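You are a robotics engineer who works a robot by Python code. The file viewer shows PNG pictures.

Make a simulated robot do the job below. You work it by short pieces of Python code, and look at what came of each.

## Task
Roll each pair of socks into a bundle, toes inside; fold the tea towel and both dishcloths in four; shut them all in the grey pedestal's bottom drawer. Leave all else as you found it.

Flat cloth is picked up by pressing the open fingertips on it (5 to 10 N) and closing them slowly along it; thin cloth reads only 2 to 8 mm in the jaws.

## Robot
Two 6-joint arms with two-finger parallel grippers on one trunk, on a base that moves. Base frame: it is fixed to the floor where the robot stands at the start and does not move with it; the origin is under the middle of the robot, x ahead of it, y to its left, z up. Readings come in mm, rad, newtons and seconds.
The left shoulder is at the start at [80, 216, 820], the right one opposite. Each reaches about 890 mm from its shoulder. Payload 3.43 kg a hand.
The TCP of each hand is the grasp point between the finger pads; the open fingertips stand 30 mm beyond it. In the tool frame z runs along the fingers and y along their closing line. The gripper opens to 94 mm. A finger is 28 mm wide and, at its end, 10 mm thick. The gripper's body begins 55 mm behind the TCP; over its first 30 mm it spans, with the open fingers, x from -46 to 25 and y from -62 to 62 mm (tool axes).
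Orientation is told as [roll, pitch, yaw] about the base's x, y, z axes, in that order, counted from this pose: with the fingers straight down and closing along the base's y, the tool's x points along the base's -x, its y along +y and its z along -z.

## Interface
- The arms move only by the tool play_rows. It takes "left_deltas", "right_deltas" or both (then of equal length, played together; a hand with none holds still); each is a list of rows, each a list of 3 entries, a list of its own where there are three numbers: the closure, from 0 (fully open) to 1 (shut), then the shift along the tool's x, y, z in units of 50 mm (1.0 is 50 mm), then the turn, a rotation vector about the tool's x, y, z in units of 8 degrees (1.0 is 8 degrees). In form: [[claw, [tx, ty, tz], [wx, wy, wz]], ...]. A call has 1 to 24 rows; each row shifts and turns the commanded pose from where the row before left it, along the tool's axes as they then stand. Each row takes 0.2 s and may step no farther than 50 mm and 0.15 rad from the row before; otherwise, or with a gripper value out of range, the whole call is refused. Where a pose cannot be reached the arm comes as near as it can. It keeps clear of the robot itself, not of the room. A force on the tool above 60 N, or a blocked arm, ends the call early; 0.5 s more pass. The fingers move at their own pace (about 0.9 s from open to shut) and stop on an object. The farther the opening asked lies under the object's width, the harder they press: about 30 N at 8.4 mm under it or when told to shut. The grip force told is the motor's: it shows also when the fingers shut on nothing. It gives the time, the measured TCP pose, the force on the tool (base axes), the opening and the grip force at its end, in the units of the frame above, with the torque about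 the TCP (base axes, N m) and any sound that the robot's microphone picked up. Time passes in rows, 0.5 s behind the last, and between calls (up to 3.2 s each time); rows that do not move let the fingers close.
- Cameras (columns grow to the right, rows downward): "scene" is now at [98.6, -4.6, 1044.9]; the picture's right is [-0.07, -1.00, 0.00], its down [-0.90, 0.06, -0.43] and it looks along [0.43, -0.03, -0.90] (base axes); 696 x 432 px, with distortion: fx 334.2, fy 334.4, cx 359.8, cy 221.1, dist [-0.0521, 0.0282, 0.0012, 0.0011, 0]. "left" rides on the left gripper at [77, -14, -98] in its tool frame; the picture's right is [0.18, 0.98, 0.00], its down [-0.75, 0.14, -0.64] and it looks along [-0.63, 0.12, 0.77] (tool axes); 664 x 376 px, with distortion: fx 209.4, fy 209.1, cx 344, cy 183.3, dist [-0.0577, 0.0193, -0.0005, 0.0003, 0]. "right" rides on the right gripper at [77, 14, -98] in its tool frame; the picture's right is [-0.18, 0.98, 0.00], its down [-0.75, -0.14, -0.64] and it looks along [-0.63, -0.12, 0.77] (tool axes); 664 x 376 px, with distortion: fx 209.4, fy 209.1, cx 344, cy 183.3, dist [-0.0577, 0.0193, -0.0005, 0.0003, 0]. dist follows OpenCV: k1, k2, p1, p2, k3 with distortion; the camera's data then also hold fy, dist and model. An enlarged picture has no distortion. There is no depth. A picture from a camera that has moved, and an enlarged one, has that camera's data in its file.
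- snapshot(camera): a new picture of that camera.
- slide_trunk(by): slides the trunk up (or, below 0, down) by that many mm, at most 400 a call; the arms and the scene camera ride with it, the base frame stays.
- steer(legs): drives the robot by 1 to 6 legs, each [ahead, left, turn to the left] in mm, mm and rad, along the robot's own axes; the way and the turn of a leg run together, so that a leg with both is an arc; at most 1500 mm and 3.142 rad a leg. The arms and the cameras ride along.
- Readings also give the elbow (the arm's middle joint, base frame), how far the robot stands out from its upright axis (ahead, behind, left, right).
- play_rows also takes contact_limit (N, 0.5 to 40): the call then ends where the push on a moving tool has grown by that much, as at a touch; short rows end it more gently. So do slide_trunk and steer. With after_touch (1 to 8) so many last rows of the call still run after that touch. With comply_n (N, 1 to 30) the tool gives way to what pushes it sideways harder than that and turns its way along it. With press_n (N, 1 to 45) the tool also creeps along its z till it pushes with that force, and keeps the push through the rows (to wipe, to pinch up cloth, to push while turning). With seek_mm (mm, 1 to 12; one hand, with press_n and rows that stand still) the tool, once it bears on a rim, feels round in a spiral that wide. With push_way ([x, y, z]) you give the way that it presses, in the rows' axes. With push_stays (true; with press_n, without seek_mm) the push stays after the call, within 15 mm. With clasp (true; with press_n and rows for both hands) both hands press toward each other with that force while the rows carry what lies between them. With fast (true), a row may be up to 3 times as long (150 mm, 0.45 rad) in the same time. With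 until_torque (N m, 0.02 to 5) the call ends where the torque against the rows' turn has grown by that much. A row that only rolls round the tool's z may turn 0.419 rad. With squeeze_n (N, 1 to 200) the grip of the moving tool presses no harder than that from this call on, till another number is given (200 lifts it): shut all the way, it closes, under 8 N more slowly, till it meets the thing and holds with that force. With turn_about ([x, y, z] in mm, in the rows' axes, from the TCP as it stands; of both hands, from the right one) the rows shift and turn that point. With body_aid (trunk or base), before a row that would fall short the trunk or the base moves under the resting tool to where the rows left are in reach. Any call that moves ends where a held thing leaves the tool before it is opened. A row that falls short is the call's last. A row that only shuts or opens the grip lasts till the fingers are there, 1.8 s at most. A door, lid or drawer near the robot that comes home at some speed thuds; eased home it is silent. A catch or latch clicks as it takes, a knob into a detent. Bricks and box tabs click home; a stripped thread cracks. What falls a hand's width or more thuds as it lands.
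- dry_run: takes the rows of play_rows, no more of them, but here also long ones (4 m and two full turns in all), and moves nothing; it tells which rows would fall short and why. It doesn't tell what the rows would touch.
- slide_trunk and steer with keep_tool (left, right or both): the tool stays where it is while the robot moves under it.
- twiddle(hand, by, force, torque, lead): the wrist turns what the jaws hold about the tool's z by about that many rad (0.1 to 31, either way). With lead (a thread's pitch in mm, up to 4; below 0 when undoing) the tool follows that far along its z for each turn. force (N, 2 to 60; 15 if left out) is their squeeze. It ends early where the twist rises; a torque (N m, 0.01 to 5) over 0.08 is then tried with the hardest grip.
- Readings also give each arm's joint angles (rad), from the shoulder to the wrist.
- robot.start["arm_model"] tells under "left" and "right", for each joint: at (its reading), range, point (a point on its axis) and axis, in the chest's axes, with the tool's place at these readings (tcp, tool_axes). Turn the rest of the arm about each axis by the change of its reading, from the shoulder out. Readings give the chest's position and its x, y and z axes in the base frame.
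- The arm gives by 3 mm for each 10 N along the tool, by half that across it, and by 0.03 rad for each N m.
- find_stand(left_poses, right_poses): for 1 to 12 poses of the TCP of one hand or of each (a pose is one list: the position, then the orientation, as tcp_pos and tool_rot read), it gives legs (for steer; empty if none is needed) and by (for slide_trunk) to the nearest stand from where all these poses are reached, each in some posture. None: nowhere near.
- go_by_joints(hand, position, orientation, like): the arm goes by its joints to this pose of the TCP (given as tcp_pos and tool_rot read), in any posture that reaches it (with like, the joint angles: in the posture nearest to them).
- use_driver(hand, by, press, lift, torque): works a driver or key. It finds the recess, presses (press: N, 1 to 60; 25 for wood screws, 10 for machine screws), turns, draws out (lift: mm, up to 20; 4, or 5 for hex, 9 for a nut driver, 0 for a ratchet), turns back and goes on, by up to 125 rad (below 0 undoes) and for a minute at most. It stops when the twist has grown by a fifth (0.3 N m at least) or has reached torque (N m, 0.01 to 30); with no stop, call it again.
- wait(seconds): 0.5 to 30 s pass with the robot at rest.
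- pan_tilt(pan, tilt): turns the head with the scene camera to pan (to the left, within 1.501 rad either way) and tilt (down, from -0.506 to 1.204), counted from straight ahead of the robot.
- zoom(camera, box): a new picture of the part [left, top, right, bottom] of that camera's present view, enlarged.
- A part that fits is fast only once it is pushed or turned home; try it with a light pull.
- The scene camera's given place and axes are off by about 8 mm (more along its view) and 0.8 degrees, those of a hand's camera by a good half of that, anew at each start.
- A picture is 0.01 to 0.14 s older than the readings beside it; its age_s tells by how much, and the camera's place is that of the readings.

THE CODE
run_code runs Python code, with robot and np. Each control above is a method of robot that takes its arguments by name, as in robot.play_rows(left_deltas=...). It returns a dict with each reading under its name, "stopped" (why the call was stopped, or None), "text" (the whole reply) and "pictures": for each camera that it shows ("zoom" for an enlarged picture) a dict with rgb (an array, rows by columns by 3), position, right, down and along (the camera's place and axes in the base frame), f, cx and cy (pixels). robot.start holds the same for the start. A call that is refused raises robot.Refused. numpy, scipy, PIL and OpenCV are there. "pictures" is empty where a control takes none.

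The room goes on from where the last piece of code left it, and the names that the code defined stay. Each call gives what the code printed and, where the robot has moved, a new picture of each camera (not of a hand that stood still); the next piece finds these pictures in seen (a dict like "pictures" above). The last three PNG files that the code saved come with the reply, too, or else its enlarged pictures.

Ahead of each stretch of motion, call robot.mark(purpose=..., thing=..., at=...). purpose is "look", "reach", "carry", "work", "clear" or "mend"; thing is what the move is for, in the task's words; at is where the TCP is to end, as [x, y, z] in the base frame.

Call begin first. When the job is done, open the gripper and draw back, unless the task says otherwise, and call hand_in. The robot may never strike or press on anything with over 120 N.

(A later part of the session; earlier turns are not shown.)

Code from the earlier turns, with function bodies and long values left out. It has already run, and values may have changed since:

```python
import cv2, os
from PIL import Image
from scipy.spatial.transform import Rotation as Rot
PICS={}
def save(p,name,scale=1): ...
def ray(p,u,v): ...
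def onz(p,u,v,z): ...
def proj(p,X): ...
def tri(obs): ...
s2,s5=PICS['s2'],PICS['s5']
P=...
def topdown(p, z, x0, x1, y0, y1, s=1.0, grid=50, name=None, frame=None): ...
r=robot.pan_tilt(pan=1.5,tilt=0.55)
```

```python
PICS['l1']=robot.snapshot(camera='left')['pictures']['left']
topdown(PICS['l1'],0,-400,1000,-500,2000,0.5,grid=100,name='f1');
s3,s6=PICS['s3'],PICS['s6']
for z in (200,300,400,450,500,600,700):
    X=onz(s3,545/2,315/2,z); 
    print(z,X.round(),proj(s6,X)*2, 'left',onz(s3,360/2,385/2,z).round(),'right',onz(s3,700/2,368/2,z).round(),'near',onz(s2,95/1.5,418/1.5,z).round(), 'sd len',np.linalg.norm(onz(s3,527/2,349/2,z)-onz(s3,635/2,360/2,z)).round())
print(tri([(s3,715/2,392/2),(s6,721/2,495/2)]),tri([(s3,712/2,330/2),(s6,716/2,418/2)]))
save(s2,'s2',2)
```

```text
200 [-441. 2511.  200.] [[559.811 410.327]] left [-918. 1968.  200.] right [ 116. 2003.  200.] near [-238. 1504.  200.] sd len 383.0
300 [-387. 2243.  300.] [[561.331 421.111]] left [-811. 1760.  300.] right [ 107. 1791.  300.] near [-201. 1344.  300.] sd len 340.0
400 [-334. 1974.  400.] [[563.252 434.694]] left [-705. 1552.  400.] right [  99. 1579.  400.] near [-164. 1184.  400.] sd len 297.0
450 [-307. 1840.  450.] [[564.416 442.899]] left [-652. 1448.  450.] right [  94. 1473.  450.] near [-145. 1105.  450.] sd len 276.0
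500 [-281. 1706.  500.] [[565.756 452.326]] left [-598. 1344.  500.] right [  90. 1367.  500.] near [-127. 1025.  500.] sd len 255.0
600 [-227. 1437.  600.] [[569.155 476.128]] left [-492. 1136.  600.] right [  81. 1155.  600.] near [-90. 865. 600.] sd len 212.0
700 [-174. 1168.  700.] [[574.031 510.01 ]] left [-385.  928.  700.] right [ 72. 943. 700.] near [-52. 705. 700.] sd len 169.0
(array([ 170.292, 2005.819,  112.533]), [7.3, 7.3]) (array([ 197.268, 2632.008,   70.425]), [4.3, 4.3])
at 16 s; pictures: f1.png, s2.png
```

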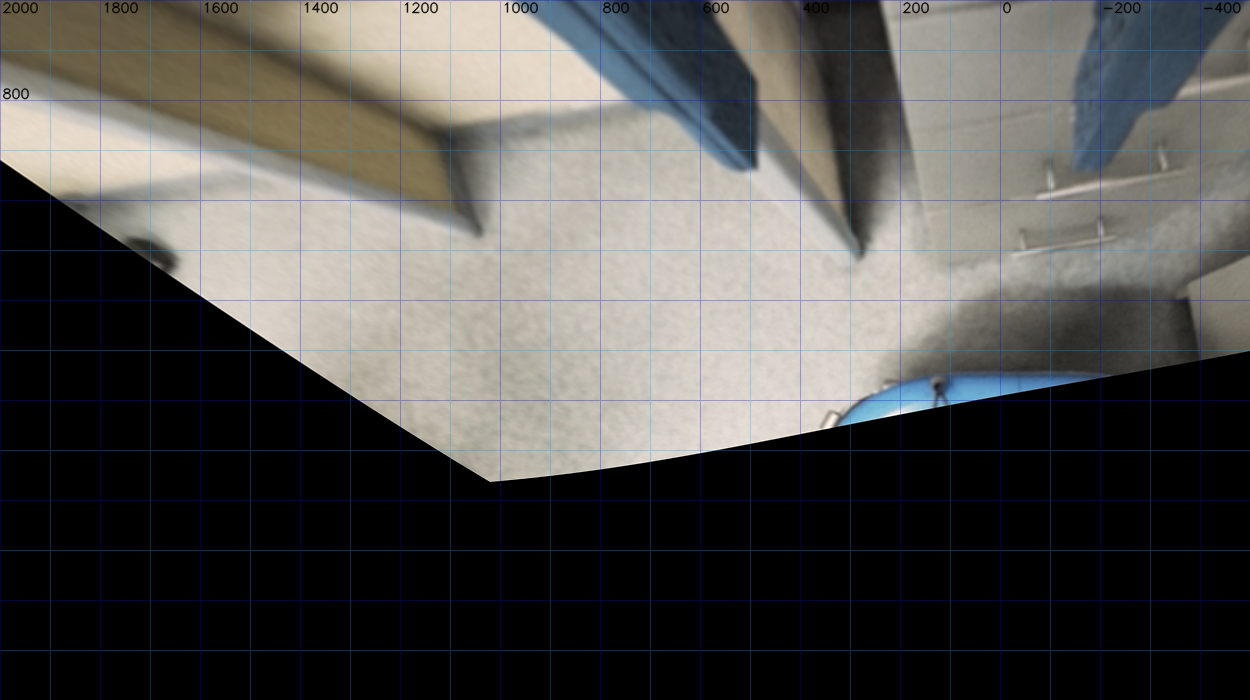

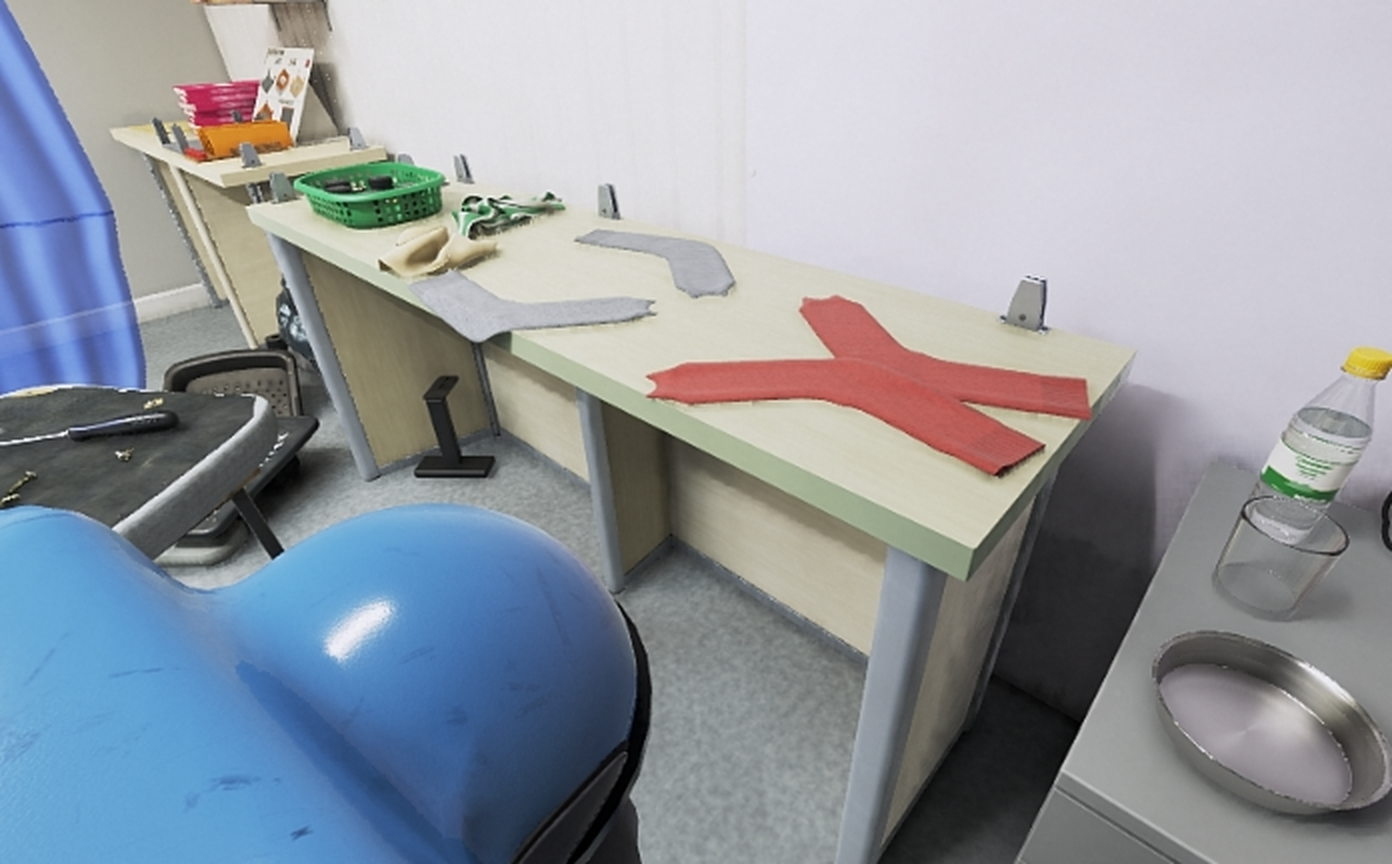

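```python
lib=r'''
from scipy.spatial.transform import Slerp
from scipy.optimize import least_squares
TH=0.18; ZT=745.0
def Rz(a): return Rot.from_euler('z',a).as_matrix()
def Ry(a): return Rot.from_euler('y',a).as_matrix()
def Rx(a): return Rot.from_euler('x',a).as_matrix()
R0=np.diag([-1.,1,-1]); D=np.pi/180
def t2b(p): return np.asarray(p,float)@Rz(TH).T
def b2t(p): return np.asarray(p,float)@Rz(TH)
def rpy2R(r): return Rot.from_euler('xyz',r).as_matrix()@R0
def R2rpy(R): return Rot.from_matrix(R@R0.T).as_euler('xyz')
ST={}
def upd(r):
    for k,v in r.items():
        if k not in('pictures','text'): ST[k]=v
    return r
def pose(h):
    "measured pose in the table frame"
    return b2t(ST[h+'_tcp_pos']), Rz(-TH)@rpy2R(ST[h+'_tool_rot'])
def ori(yaw=0,lean=0,side=0,spin=0):
    "degrees, table frame. lean: fingers tip forward (away), side: fingers tip to the left, yaw about vertical, spin about tool z"
    return Rz(yaw*D)@Rx(side*D)@Ry(-lean*D)@R0@Rz(spin*D)
AM=robot.start['arm_model']
def fk_chest(h,q,full=False):
    m=AM[h]; R=np.eye(3); t=np.zeros(3); pts=[]
    for i in range(7):
        a=np.array(m['axis'][i]); pt=np.array(m['point'][i]); pts.append(R@pt+t)
        if np.linalg.norm(a)<.5: continue
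        Ri=Rot.from_rotvec(a/np.linalg.norm(a)*(q[i]-m['at'][i])).as_matrix()
        t=R@(pt-Ri@pt)+t; R=R@Ri
    p=R@np.array(m['tcp'])+t; A=R@np.array(m['tool_axes']).T
    return (p,A,pts) if full else (p,A)
def chest():
    return b2t(ST['chest position']), Rz(-TH)@np.array(ST['chest axes']).T
def fk(h,q,ch=None):
    c,C=ch or chest(); p,A=fk_chest(h,q); return c+C@p, C@A
IDX=[0,1,3,4,5,6]
def ik(h,p,R,q0=None,ch=None):
    q0=np.array(ST[h+'_joint angles'] if q0 is None else q0,float)
    lo=np.array([AM[h]['range'][i][0] for i in IDX]); hi=np.array([AM[h]['range'][i][1] for i in IDX])
    def f(x):
        q=np.zeros(7);q[IDX]=x; pp,A=fk(h,q,ch)
        return np.r_[pp-p,200*Rot.from_matrix(A@R.T).as_rotvec(),0.05*(x-q0[IDX])]
    s=least_squares(f,np.clip(q0[IDX],lo+1e-4,hi-1e-4),bounds=(lo,hi),max_nfev=60)
    q=np.zeros(7);q[IDX]=s.x
    return q,float(np.linalg.norm(s.fun[:6]))
def stand(u,v,z,yaw=0): return np.array([u,v,z],float),Rz(yaw*D)
GR={'left':0.0,'right':0.0}
def cl(w): return float(np.clip(1-w/94.,0,1))
def show(r=None):
    if r is not None and r.get('stopped'): print('STOPPED:',r['stopped'])
    if r is not None:
        for ln in r['text'].split('\n'):
            if ':' in ln and ln.split(':')[0] in ST and not any(w in ln for w in('sound','heard')): continue
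            print('  |',ln)
    for h in('left','right'):
        p,R=pose(h)
        print(h,'p',p.round(1),'z',R[:,2].round(2),'y',R[:,1].round(2),'F',b2t(ST[h+'_ft_force']).round(1),'w',ST[h+'_grip_width'],'g',ST[h+'_finger_force'],'q',np.round(ST[h+'_joint angles'],2)[IDX])
    print('t',ST['t'],'chest',chest()[0].round(0),'hd',round(ST['robot x, y, heading'][2]-TH,3))
def poses2rows(p,R,seq):
    rows=[]
    for (p1,R1,g) in seq:
        t=R.T@(p1-p)/50.; w=Rot.from_matrix(R.T@R1).as_rotvec()/(8*D)
        rows.append([float(g),[float(x) for x in t],[float(x) for x in w]]); p,R=p1,R1
    return rows
def dense(h,wps,start=None,smooth=25):
    "wps: list of (p,R or None,grip or None). gives a dense polyline with rounded corners"
    p,R=start[:2] if start else pose(h); g=GR[h] if not start or len(start)<3 else start[2]
    P=[np.array(p,float)];Rs=[R];G=[g]
    for w in wps:
        w=list(w)+[None]*(3-len(w))
        P.append(P[-1] if w[0] is None else np.array(w[0],float)); Rs.append(Rs[-1] if w[1] is None else w[1]); G.append(G[-1] if w[2] is None else w[2])
    return P,Rs,G
def plan(L=None,R=None,step=40,rstep=0.13,smooth=True,starts=None):
    "both lists have the same number of waypoints if both are given"
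    hs={h:dense(h,w,(starts or {}).get(h)) for h,w in(('left',L),('right',R)) if w is not None}
    n=len(next(iter(hs.values()))[0])-1
    steps=np.broadcast_to(step,(n,))
    cost=[]
    for i in range(n):
        c=0.3
        for P,Rs,G in hs.values():
            c=max(c,np.linalg.norm(P[i+1]-P[i])/steps[i],np.linalg.norm(Rot.from_matrix(Rs[i].T@Rs[i+1]).as_rotvec())/rstep)
        cost.append(c)
    T=np.r_[0,np.cumsum(cost)]; N=int(np.ceil(T[-1]-1e-6)); ts=np.arange(1,N+1)*T[-1]/N
    out={}
    for h,(P,Rs,G) in hs.items():
        P=np.array(P); sl=Slerp(T,Rot.from_matrix(np.array(Rs)))
        f=lambda t:np.array([np.interp(t,T,P[:,k]) for k in range(3)])
        seq=[]
        for t in ts:
            t=min(t,T[-1]); hw=min(0.9,t,T[-1]-t) if smooth else 0
            pp=np.mean([f(t+d) for d in np.linspace(-hw,hw,7)],0)
            i=min(np.searchsorted(T,t-1e-6),n)
            seq.append((pp,sl(t).as_matrix(),G[i]))
        out[h]=seq
    return out
def check(pl,ch=None,q0=None,verbose=True):
    res={}
    for h,seq in pl.items():
        q=(q0 or {}).get(h); Q=[];E=[]
        for p,R,g in seq:
            q,e=ik(h,p,R,q,ch);Q.append(q);E.append(e)
        Q=np.array(Q);res[h]=(Q,np.array(E))
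        if verbose: print(h,len(seq),'rows; max err %.1f at %d'%(max(E),int(np.argmax(E))),'min',Q.min(0)[IDX].round(2),'max',Q.max(0)[IDX].round(2),'end',Q[-1][IDX].round(2))
    return res
def rows_of(pl): return {h+'_deltas':poses2rows(*pose(h),seq) for h,seq in pl.items()}
def dry(pl):
    rw=rows_of(pl); N=len(next(iter(rw.values())))
    k=int(np.ceil(N/24)); pl2={h:[s[i] for i in sorted(set(list(range(k-1,N,k))+[N-1]))][-24:] for h,s in pl.items()}
    print(robot.dry_run(**rows_of(pl2))['text'])
def run(pl,quiet=False,**kw):
    rw=rows_of(pl); N=len(next(iter(rw.values()))); k=int(np.ceil(N/24)); n=int(np.ceil(N/k))
    for i in range(0,N,n):
        r=upd(robot.play_rows(**{a:b[i:i+n] for a,b in rw.items()},**kw))
        for h in pl: GR[h]=rw[h+'_deltas'][min(i+n,N)-1][0]
        if r.get('stopped'): break
    if not quiet or r.get('stopped'): show(r)
    return r
def mark(purpose,thing,at): robot.mark(purpose=purpose,thing=thing,at=[float(round(x)) for x in t2b(at)])
def go(L=None,R=None,step=40,rstep=0.13,smooth=True,quiet=False,tol=3,**kw):
    pl=plan(L,R,step,rstep,smooth); res=check(pl,verbose=False)
    for h,(Q,E) in res.items():
        if E.max()>tol:
            check(pl); raise RuntimeError('out of reach: '+h)
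    return run(pl,quiet,**kw)
def snap(cam='scene',name=None,scale=1):
    p=robot.snapshot(camera=cam)['pictures'][cam]
    if name: save(p,name,scale)
    return p
def drive_to(u,v,yaw=0,via=(),**kw):
    x,y,hd=ST['robot x, y, heading']; cur=b2t([x,y,0]); a=hd-TH; legs=[]
    for (uu,vv,yy) in list(via)+[(u,v,yaw)]:
        d=Rz(-a)@(np.array([uu,vv,0])-cur); da=yy*D-a
        if abs(da)>1e-4:
            M=np.array([[np.sin(da),-(1-np.cos(da))],[1-np.cos(da),np.sin(da)]])/da; d2=np.linalg.solve(M,d[:2])
        else: d2=d[:2]
        legs.append([float(d2[0]),float(d2[1]),float(da)]); cur=np.array([uu,vv,0.]); a=yy*D
    r=upd(robot.steer(legs=legs,**kw)); show(r); return r
def zoom_at(cam,pts,name=None,pad=6,base=None):
    p=base or snap(cam); uv=proj(p,t2b(pts)); H,W=p['rgb'].shape[:2]
    l,t=uv.min(0)-pad; r_,b=uv.max(0)+pad
    z=robot.zoom(camera=cam,box=[int(max(0,l)),int(max(0,t)),int(min(W,r_)),int(min(H,b))])['pictures']['zoom']
    if name: save(z,name)
    return z
def tmap(u0,u1,v0,v1,s=2,z=None,name='m',grid=50,pic=None):
    z=ZT if z is None else z
    if pic is None: pic=zoom_at('scene',[[u,v,z] for u in(u0,u1) for v in(v0,v1)])
    PICS[name]=pic
    raw=topdown(pic,z,u0,u1,v0,v1,s,grid,name,frame=t2b)
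    MAPS[name]=(u1,v1,s,z,raw,pic); return raw
def mp(name,c,r,z=None):
    "map pixel -> table frame (optionally at another height)"
    u1,v1,s,z0,raw,pic=MAPS[name]; X=np.array([u1-r/s,v1-c/s,z0])
    if z is None: return X
    o=b2t(pic['position']); return o+(X-o)*(z-o[2])/(z0-o[2])
MAPS={}
'''
open('lib.py','w').write(lib); exec(lib)
upd(robot.start); upd(r)
print(fk('left',ST['left_joint angles']),pose('left')); print(fk('right',ST['right_joint angles']),pose('right'))
show(r)
tmap(450,1000,100,1500,1,name='m0',pic=PICS['s5']);
for z in (450,500,550,600): print(z,[b2t(onz(s2,u/2,v/2,z)).round() for u,v in[(262,397),(245,440),(190,480),(115,530)]])
```

```text
(array([317.169,  37.159, 742.426]), array([[-0.984,  0.177,  0.002],
       [ 0.177,  0.984, -0.001],
       [-0.002, -0.001, -1.   ]])) (array([316.874,  37.171, 741.9  ]), array([[-0.984,  0.179,  0.   ],
       [ 0.179,  0.984,  0.   ],
       [ 0.   ,  0.   , -1.   ]]))
(array([ 326.809, -212.463,  752.829]), array([[-0.984,  0.179,  0.003],
       [ 0.179,  0.984,  0.   ],
       [-0.003,  0.001, -1.   ]])) (array([ 327.088, -212.796,  752.5  ]), array([[-0.984,  0.179,  0.004],
       [ 0.179,  0.984, -0.001],
       [-0.004,  0.   , -1.   ]]))
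left p [316.9  37.2 741.9] z [ 0.  0. -1.] y [0.18 0.98 0.  ] F [ 0.3  2.7 -0.5] w 94.0 g 0.0 q [-0.5  -0.24  2.21  0.   -1.96  0.5 ]
right p [ 327.1 -212.8  752.5] z [ 0. -0. -1.] y [0.18 0.98 0.  ] F [0.5 0.4 0.4] w 94.0 g 0.1 q [-0.23 -0.15  2.16  0.   -2.01  0.23]
t 15.8 chest [   0.   -0. 1220.] hd -0.186
450 [array([ 343., 1446.,  450.]), array([ 268., 1307.,  450.]), array([ 168., 1249.,  450.]), array([  58., 1194.,  450.])]
500 [array([ 324., 1338.,  500.]), array([ 255., 1210.,  500.]), array([ 163., 1156.,  500.]), array([  61., 1106.,  500.])]
550 [array([ 306., 1230.,  550.]), array([ 243., 1113.,  550.]), array([ 158., 1064.,  550.]), array([  65., 1018.,  550.])]
600 [array([ 287., 1122.,  600.]), array([ 230., 1016.,  600.]), array([153., 971., 600.]), array([ 69., 929., 600.])]
at 16 s; pictures: m0.png
```

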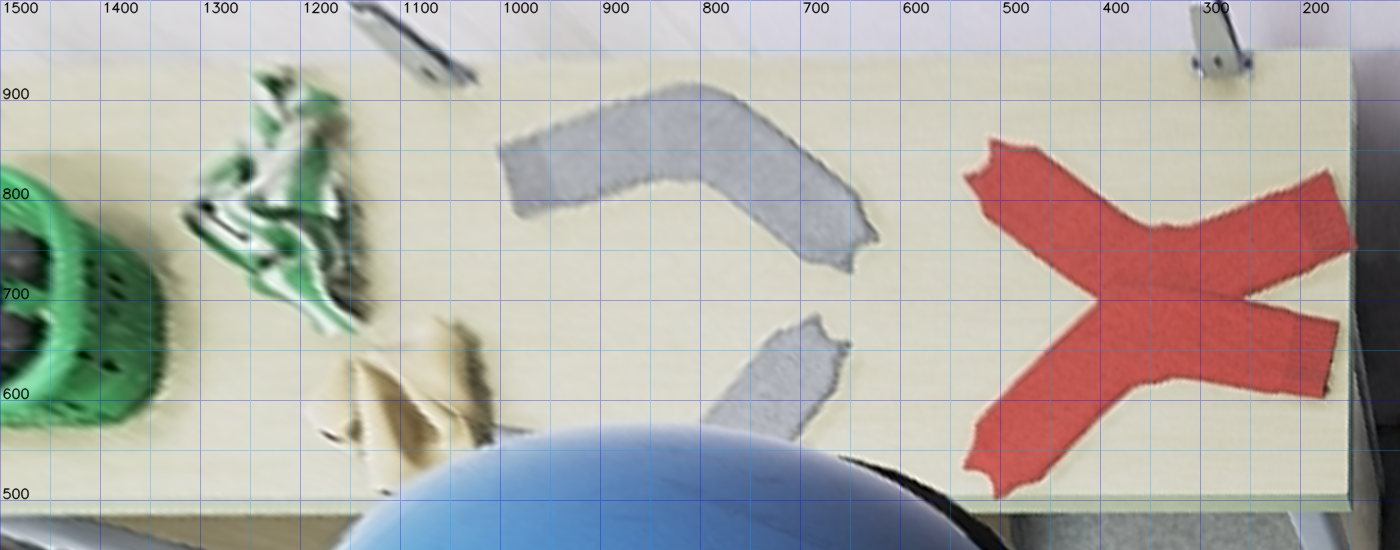

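```python
mark('reach','red socks',[500,470,890])
upd(robot.slide_trunk(by=150))
r=drive_to(170,390,0,via=[(60,250,-3)])
save(snap(),'s7',2)
```

```text
left p [472.7 479.8 891.8] z [ 0. -0. -1.] y [-0.  1. -0.] F [0.5 1.5 1.3] w 94.0 g 0.0 q [-0.5  -0.24  2.21  0.   -1.97  0.5 ]
right p [528.3 235.7 903. ] z [ 0. -0. -1.] y [-0.  1. -0.] F [-0.8  0.7 -1.4] w 94.0 g 0.1 q [-0.23 -0.15  2.16  0.   -2.01  0.23]
t 21.6 chest [ 168.  385. 1369.] hd 0.002
at 22 s; pictures: scene, right, left, s7.png
```

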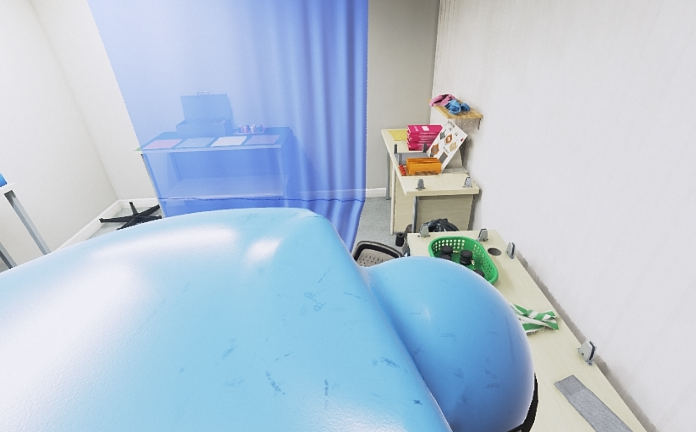

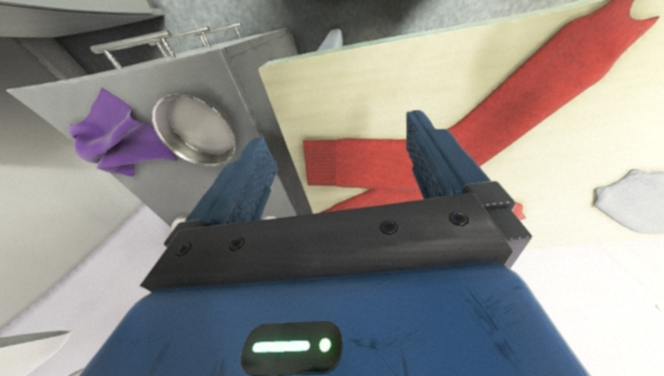

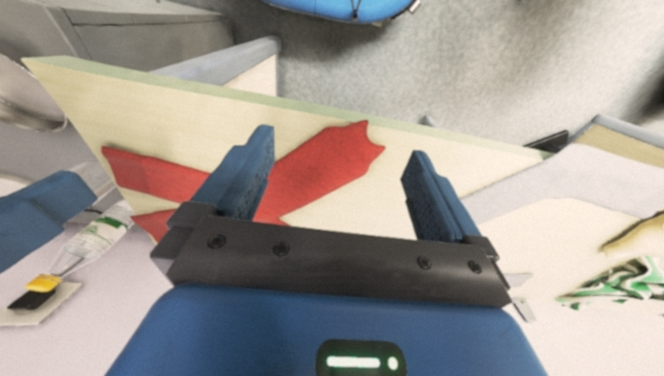

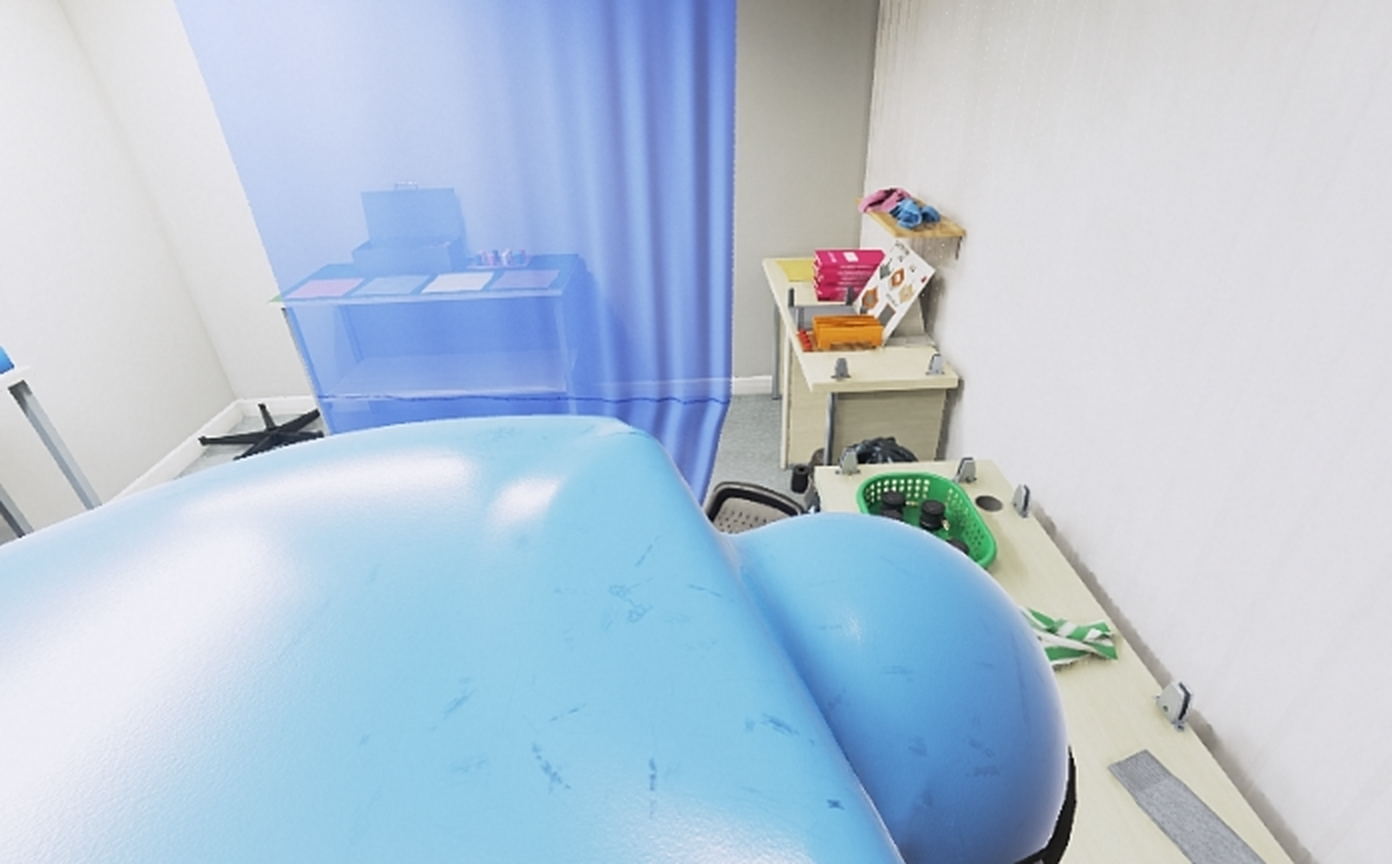

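```python
save(robot.zoom(camera='scene',box=[420,85,490,130])['pictures']['zoom'],'z1')
save(robot.zoom(camera='scene',box=[130,80,310,170])['pictures']['zoom'],'z2')
upd(robot.pan_tilt(pan=0.0,tilt=1.0))
tmap(470,970,100,900,1.6,name='m1');
```

```text
at 24 s; pictures: scene, z1.png, z2.png, m1.png
```

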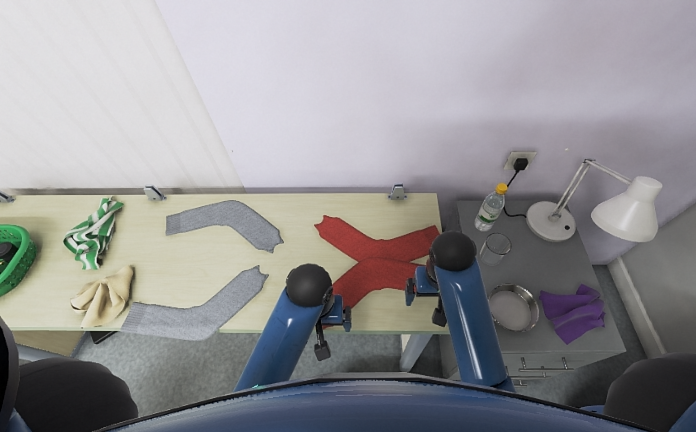

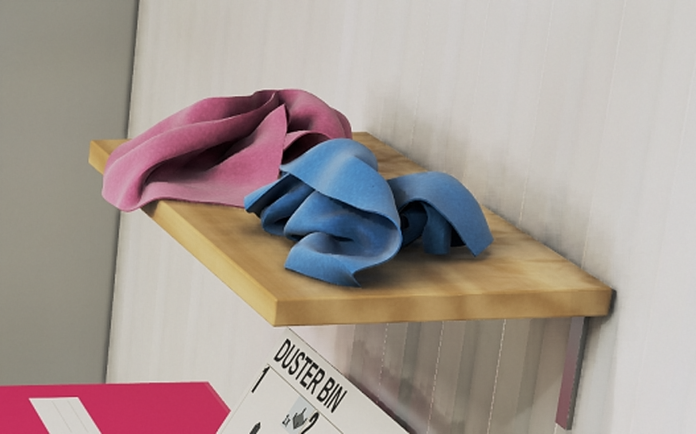

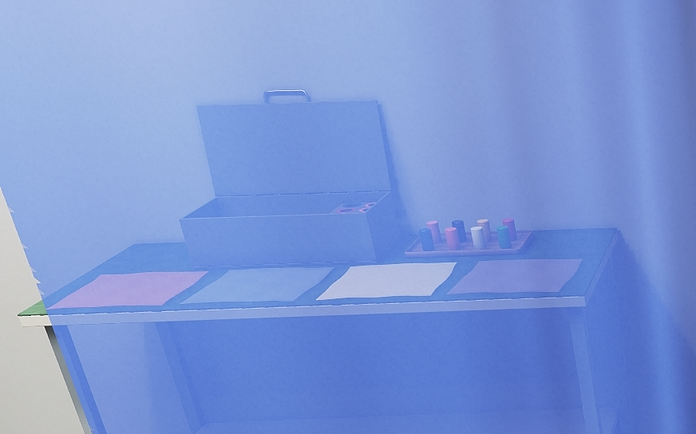

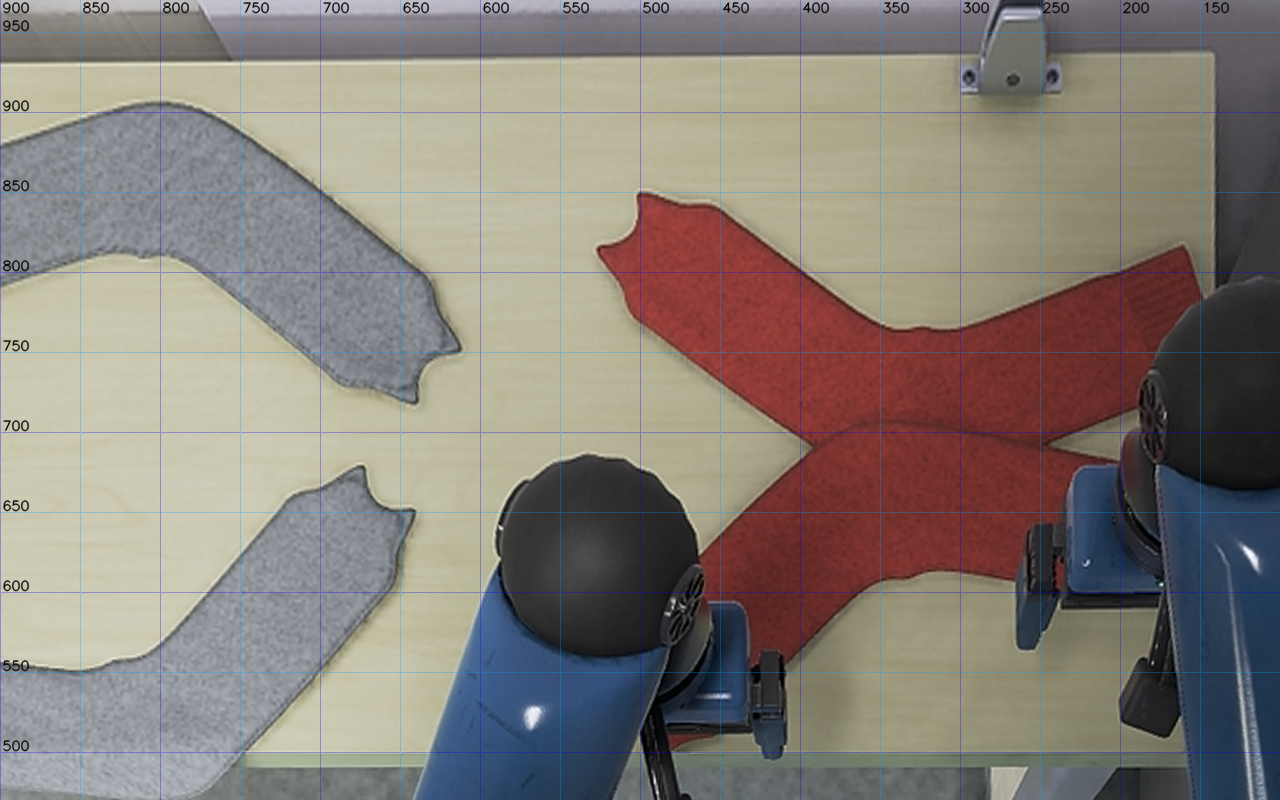

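```python
pr=snap('right'); pl_=snap('left')
tmap(470,870,100,600,2,name='mr',pic=pr); tmap(470,870,100,600,2,name='ml',pic=pl_);
print(b2t(tri([(pr,259,68),(pl_,27,64)])[0]),b2t(tri([(pr,657,17),(pl_,384,148)])[0]))
```

```text
[488.507 153.499 752.64 ] [515.084 538.853 754.212]
at 24 s; pictures: mr.png, ml.png
```

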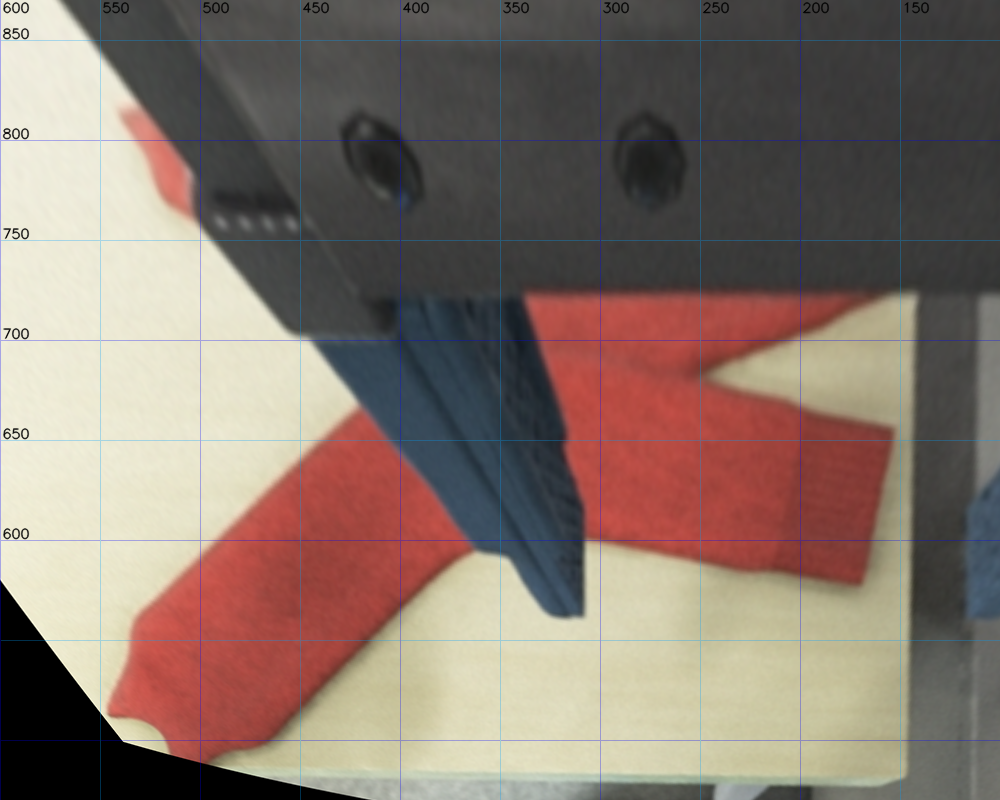

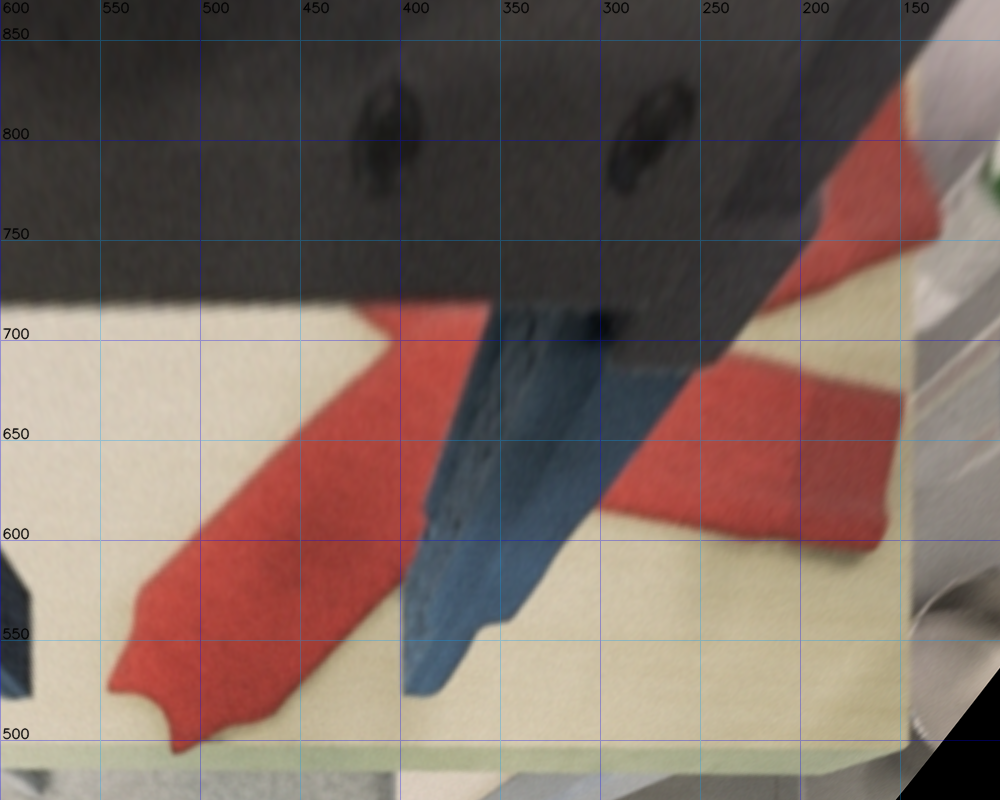

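```python
cA=np.array([626,159,0.]); dA=np.array([np.sin(11*D),np.cos(11*D),0])
pA=cA+35*dA; pA[2]=798
mark('reach','upper red sock, cuff',[pA[0],pA[1],783])
Rw=[([pA[0]-10,pA[1]+3,860],ori(-9),cl(50)),(pA,ori(-11),cl(50))]
Lw=[([500,620,930],ori(0,20),0),([540,700,960],ori(0,35),0)]
pl=plan(Lw,Rw); check(pl); r=run(pl)
tmap(520,770,100,350,3,name='mr',pic=snap('right'),z=752);
```

```text
left 7 rows; max err 0.0 at 4 min [-0.39 -0.43  2.28 -0.04 -1.91 -0.46] max [ 0.51 -0.3   2.44  0.29 -1.49  0.38] end [ 0.51 -0.37  2.41  0.29 -1.49 -0.46]
right 7 rows; max err 0.0 at 6 min [-0.18 -0.1   1.58 -0.   -1.98  0.22] max [-0.06  0.08  2.08  0.   -1.66  0.26] end [-0.06  0.08  1.58  0.   -1.66  0.26]
left p [527.1 674.7 950.6] z [ 0.5  -0.01 -0.87] y [ 0.01  1.   -0.  ] F [0.5 0.1 0.2] w 94.0 g 0.0 q [ 0.4  -0.4   2.43  0.2  -1.54 -0.36]
right p [632.7 193.5 797.2] z [-0.  0. -1.] y [0.19 0.98 0.  ] F [ 0.3  0.2 -0.4] w 50.2 g 0.1 q [-0.06  0.08  1.58  0.   -1.66  0.26]
t 25.6 chest [ 167.  384. 1369.] hd 0.002
at 26 s; pictures: scene, right, left, mr.png
```

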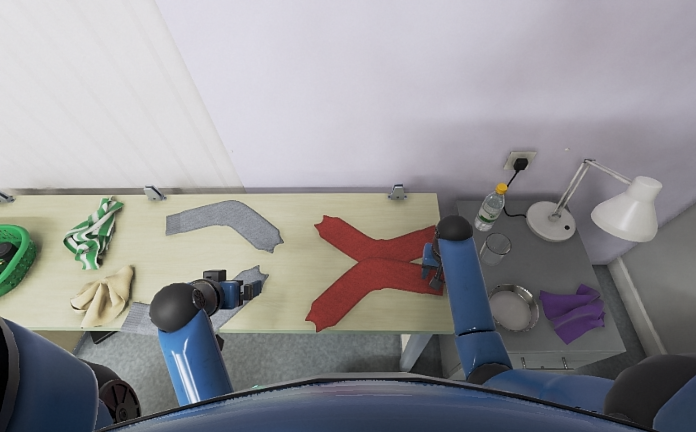

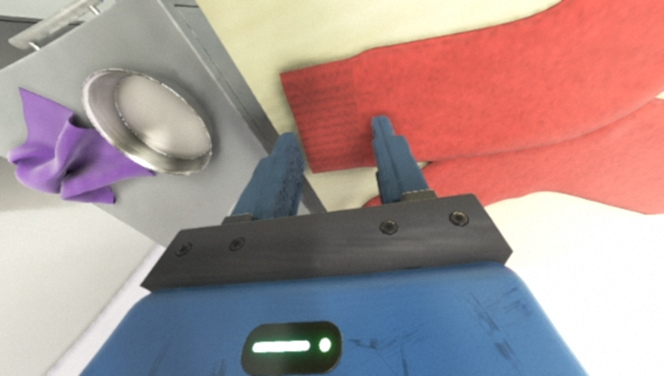

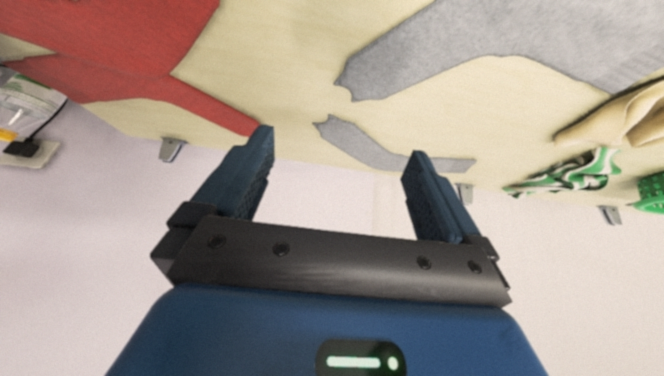

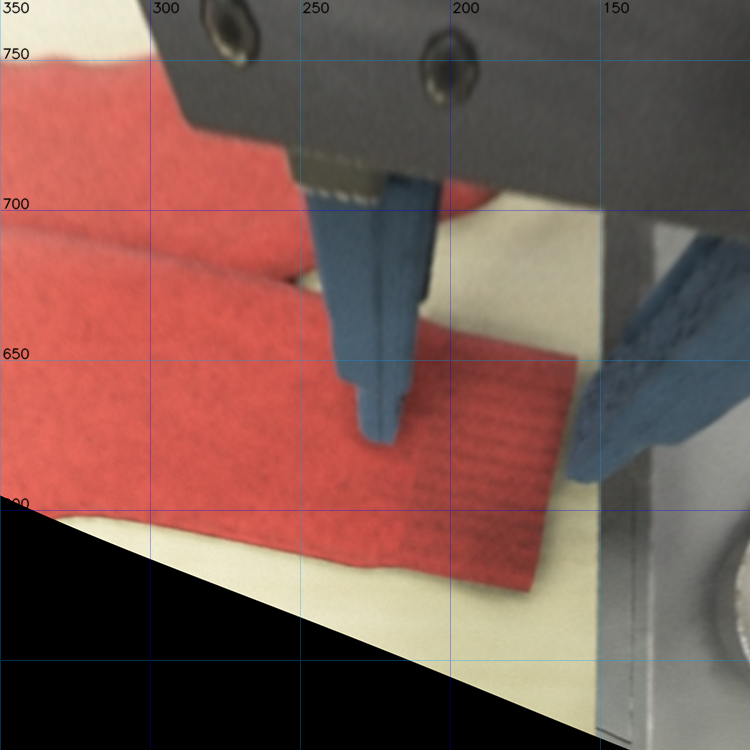

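```python
print(r['text'][:600])
def pinch(h,shift=(0,0,0),w0=None,n=7,F=7,pre=4,**kw):
    p,R=pose(h); g0=GR[h] if w0 is None else cl(w0)
    t=R.T@np.array(shift,float)/50
    rows=[[g0,list(map(float,t)),[0,0,0]]]+[[g0,[0,0,0],[0,0,0]]]*pre+[[float(g0+(1-g0)*(i+1)/n),[0,0,0],[0,0,0]] for i in range(n)]+[[1.0,[0,0,0],[0,0,0]]]
    r=upd(robot.play_rows(**{h+'_deltas':rows},press_n=F,**kw)); GR[h]=1.0; show(r); return r
mark('reach','upper red sock, cuff',[627,201,780])
r=pinch('right',(-6,8,-8),pre=6)
print(r['text'])
```

```text
t: 25.6
left_tcp_pos: [397.8, 758.2, 950.6]
left_tool_rot: [-0.003, -0.525, 0.176]
left_ft_force: [0.5, 0.2, 0.2]
left_wrist_torque: [-0.14, 0.0, 0.07]
left_grip_width: 94.0
left_finger_force: 0.0
left_joint angles: [0.398, -0.401, 0.0, 2.429, 0.202, -1.539, -0.363]
left_elbow: [45.0, 575.0, 1021.0]
left hand out of reach, approached as far as the arm can: row 7 (row 7: the arm would meet the robot's body; short by 30.0 mm and 0.087 rad)
right_tcp_pos: [587.8, 303.6, 797.2]
right_tool_rot: [0.002, 0.002, -0.012]
right_ft_force: [0.3, 0.3, -0.4]
right_wrist_torque: [-0.16, -0.02, 0.32]
right_gr
left p [526.4 675.  950.9] z [ 0.5  -0.   -0.87] y [ 0.  1. -0.] F [ 0.6 -0.2 -0.1] w 94.0 g 0.0 q [ 0.4  -0.4   2.43  0.2  -1.54 -0.36]
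right p [626.9 202.1 782.5] z [-0. -0. -1.] y [ 0.19  0.98 -0.  ] F [-0.6 -0.2  9. ] w 4.2 g 29.9 q [-0.09  0.07  1.55 -0.   -1.62  0.29]
t 30.5 chest [ 167.  384. 1369.] hd 0.002
t: 30.5
left_tcp_pos: [397.1, 758.3, 950.9]
left_tool_rot: [-0.003, -0.525, 0.178]
left_ft_force: [0.6, -0.1, -0.1]
left_mean force: [0.48, -0.06, -0.04]
left_wrist_torque: [-0.08, -0.02, 0.11]
left_grip_width: 94.0
left_finger_force: 0.0
left_joint angles: [0.398, -0.401, 0.0, 2.429, 0.201, -1.541, -0.363]
left_elbow: [45.0, 575.0, 1022.0]
right_tcp_pos: [580.6, 311.1, 782.5]
right_tool_rot: [-0.005, 0.0, -0.016]
right_ft_force: [-0.6, -0.3, 9.0]
right_mean force: [0.05, 0.4, 5.89]
right_wrist_torque: [-0.19, -0.12, 0.14]
right_grip_width: 4.2
right_finger_force: 29.9
right_joint angles: [-0.086, 0.07, 0.0, 1.546, -0.005, -1.616, 0.286]
right_elbow: [274.0, 227.0, 1011.0]
right joints allow a turn about the tool's z of: [2.618, -3.142]
trunk travel left (down, up): [-701.0, 139.0]
robot x, y, heading: [95.3, 408.8, 0.182]
stands out: [510.0, 410.0, 380.0, 380.0]
chest position: [95.2, 407.5, 1369.4]
chest axes: [[0.9829, 0.184, 0.0006], [-0.184, 0.9829, -0.0002], [-0.0006, 0.0001, 1.0]]
head pan, tilt: [0.0, 1.0]
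at 31 s; pictures: scene, right
```

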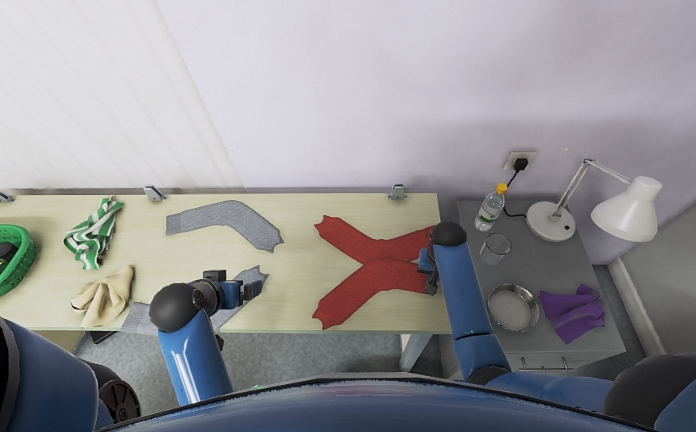

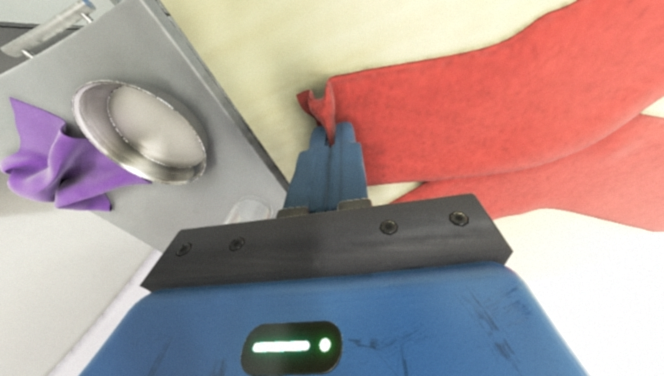

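```python
ZT=750.
KNOWN=set(robot.start.keys())|{'left_mean force','right_mean force',"left joints allow a turn about the tool's z of","right joints allow a turn about the tool's z of"}
def show(r=None):
    if r is not None:
        if r.get('stopped'): print('STOPPED:',r['stopped'])
        for ln in r['text'].split('\n'):
            if ln.split(':')[0] not in KNOWN: print('  |',ln)
    for h in('left','right'):
        p,R=pose(h)
        print(h,'p',p.round(1),'z',R[:,2].round(2),'y',R[:,1].round(2),'F',b2t(ST[h+'_ft_force']).round(1),'w',ST[h+'_grip_width'],'g',ST[h+'_finger_force'],'q',np.round(ST[h+'_joint angles'],2)[IDX])
    print('t',ST['t'],'chest',chest()[0].round(0),'hd',round(ST['robot x, y, heading'][2]-TH,3))
for sg in(1,-1):
    W=[([635,225,850],ori(-11,0,3)),([670,330,1060],ori(-20,0,30)),([700,400,1190],ori(-28,0,45)),([720,430,1215],ori(-31,0,45,sg*90)),([740,450,1215],ori(-31,0,45,sg*179.9))]
    pl=plan(R=W,rstep=0.14); check(pl); dry(pl)
print(ik('right',np.array([770,190,790.]),ori(19.6,0,0,180),[0,0,0,1.5,0,-1.5,-2.8]),ik('right',np.array([770,190,790.]),ori(19.6,0,0,180),[0,0,0,1.5,0,-1.5,2.8]))
```

```text
right 35 rows; max err 226.0 at 34 min [-0.33  0.08  1.65  0.03 -2.01  0.3 ] max [-0.1   0.62  2.12  1.35 -1.    3.  ] end [-0.19  0.32  1.65  1.35 -1.    3.  ]
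right hand would fall short: row 4, 13, 14, 15, 16, 17, 18 (row 4: joint 5 at its end (1 is at the shoulder); short by 31.0 mm and 0.052 rad; another posture of the arm reaches the last pose; with body_aid the robot looks for a place from which the rows are in reach)
right 34 rows; max err 5.0 at 7 min [-0.35  0.08  1.65  0.03 -2.01 -1.91] max [-0.1   0.66  2.12  0.59 -1.72  1.13] end [-0.35  0.66  1.94  0.48 -1.9  -1.91]
right hand would fall short: row 4 (row 4: joint 5 at its end (1 is at the shoulder); short by 41.0 mm and 0.07 rad; another posture of the arm reaches the last pose; with body_aid the robot looks for a place from which the rows are in reach)
(array([-0.147,  0.571,  0.   ,  0.788, -0.182, -1.375, -3.002]), 72.95382818049018) (array([-0.036,  0.523,  0.   ,  0.914,  0.   , -1.437,  2.84 ]), 2.4434778584544852e-05)
at 31 s; pictures: scene
```

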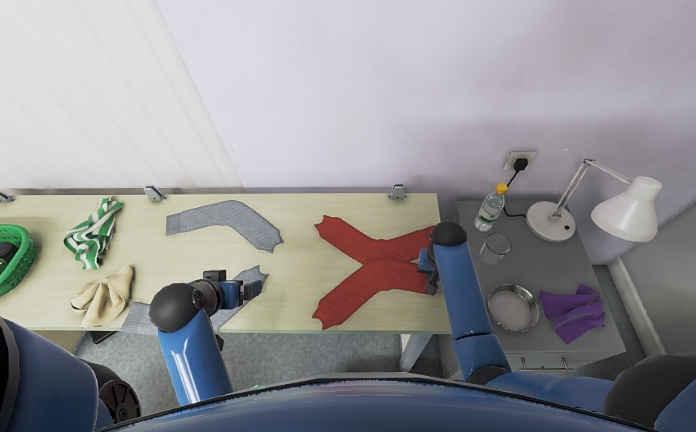

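```python
def dry(pl,quiet=False):
    out=[]
    rw=rows_of(pl); N=len(next(iter(rw.values())))
    if N<=24: t=robot.dry_run(**rw)['text']
    else:
        ix=np.unique(np.round(np.linspace(0,N-1,24)).astype(int))
        t=robot.dry_run(**rows_of({h:[s[i] for i in ix] for h,s in pl.items()}))['text']
    if not quiet: print('dry:',t)
    return t
def go(L=None,R=None,step=40,rstep=0.14,smooth=True,quiet=False,tol=3,**kw):
    pl=plan(L,R,step,rstep,smooth); t=dry(pl,True)
    if 'short' in t:
        check(pl); raise RuntimeError(t)
    return run(pl,quiet,**kw)
W=[([640,225,850],ori(-11,0,6)),([700,330,1040],ori(-15,0,35)),([740,410,1180],ori(-20,0,50)),([760,440,1205],ori(-20,0,50,-90)),([780,470,1205],ori(-20,0,50,-179.9))]
pl=plan(R=W,rstep=0.145); check(pl); t=dry(pl)
if 'short' not in t:
    mark('work','upper red sock: turn it over',[780,470,1205])
    run(pl)
    save(snap(),'s',2)
```

```text
right 34 rows; max err 0.0 at 33 min [-0.31  0.08  1.64  0.05 -1.93 -2.12] max [-0.09  0.72  1.93  0.74 -1.71  0.97] end [-0.31  0.72  1.71  0.66 -1.75 -2.12]
dry: every row is in reach
left p [527.1 674.9 950.6] z [ 0.5  -0.01 -0.87] y [ 0.  1. -0.] F [0.3 0.7 1. ] w 94.0 g 0.1 q [ 0.4  -0.4   2.43  0.2  -1.54 -0.36]
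right p [ 779.2  468.1 1202.3] z [ 0.26  0.73 -0.64] y [-0.22 -0.6  -0.77] F [ 0.   1.3 -1.2] w 4.0 g 30.3 q [-0.3   0.71  1.72  0.67 -1.74 -2.13]
t 38.2 chest [ 168.  384. 1369.] hd 0.002
at 38 s; pictures: scene, right, s.png
```

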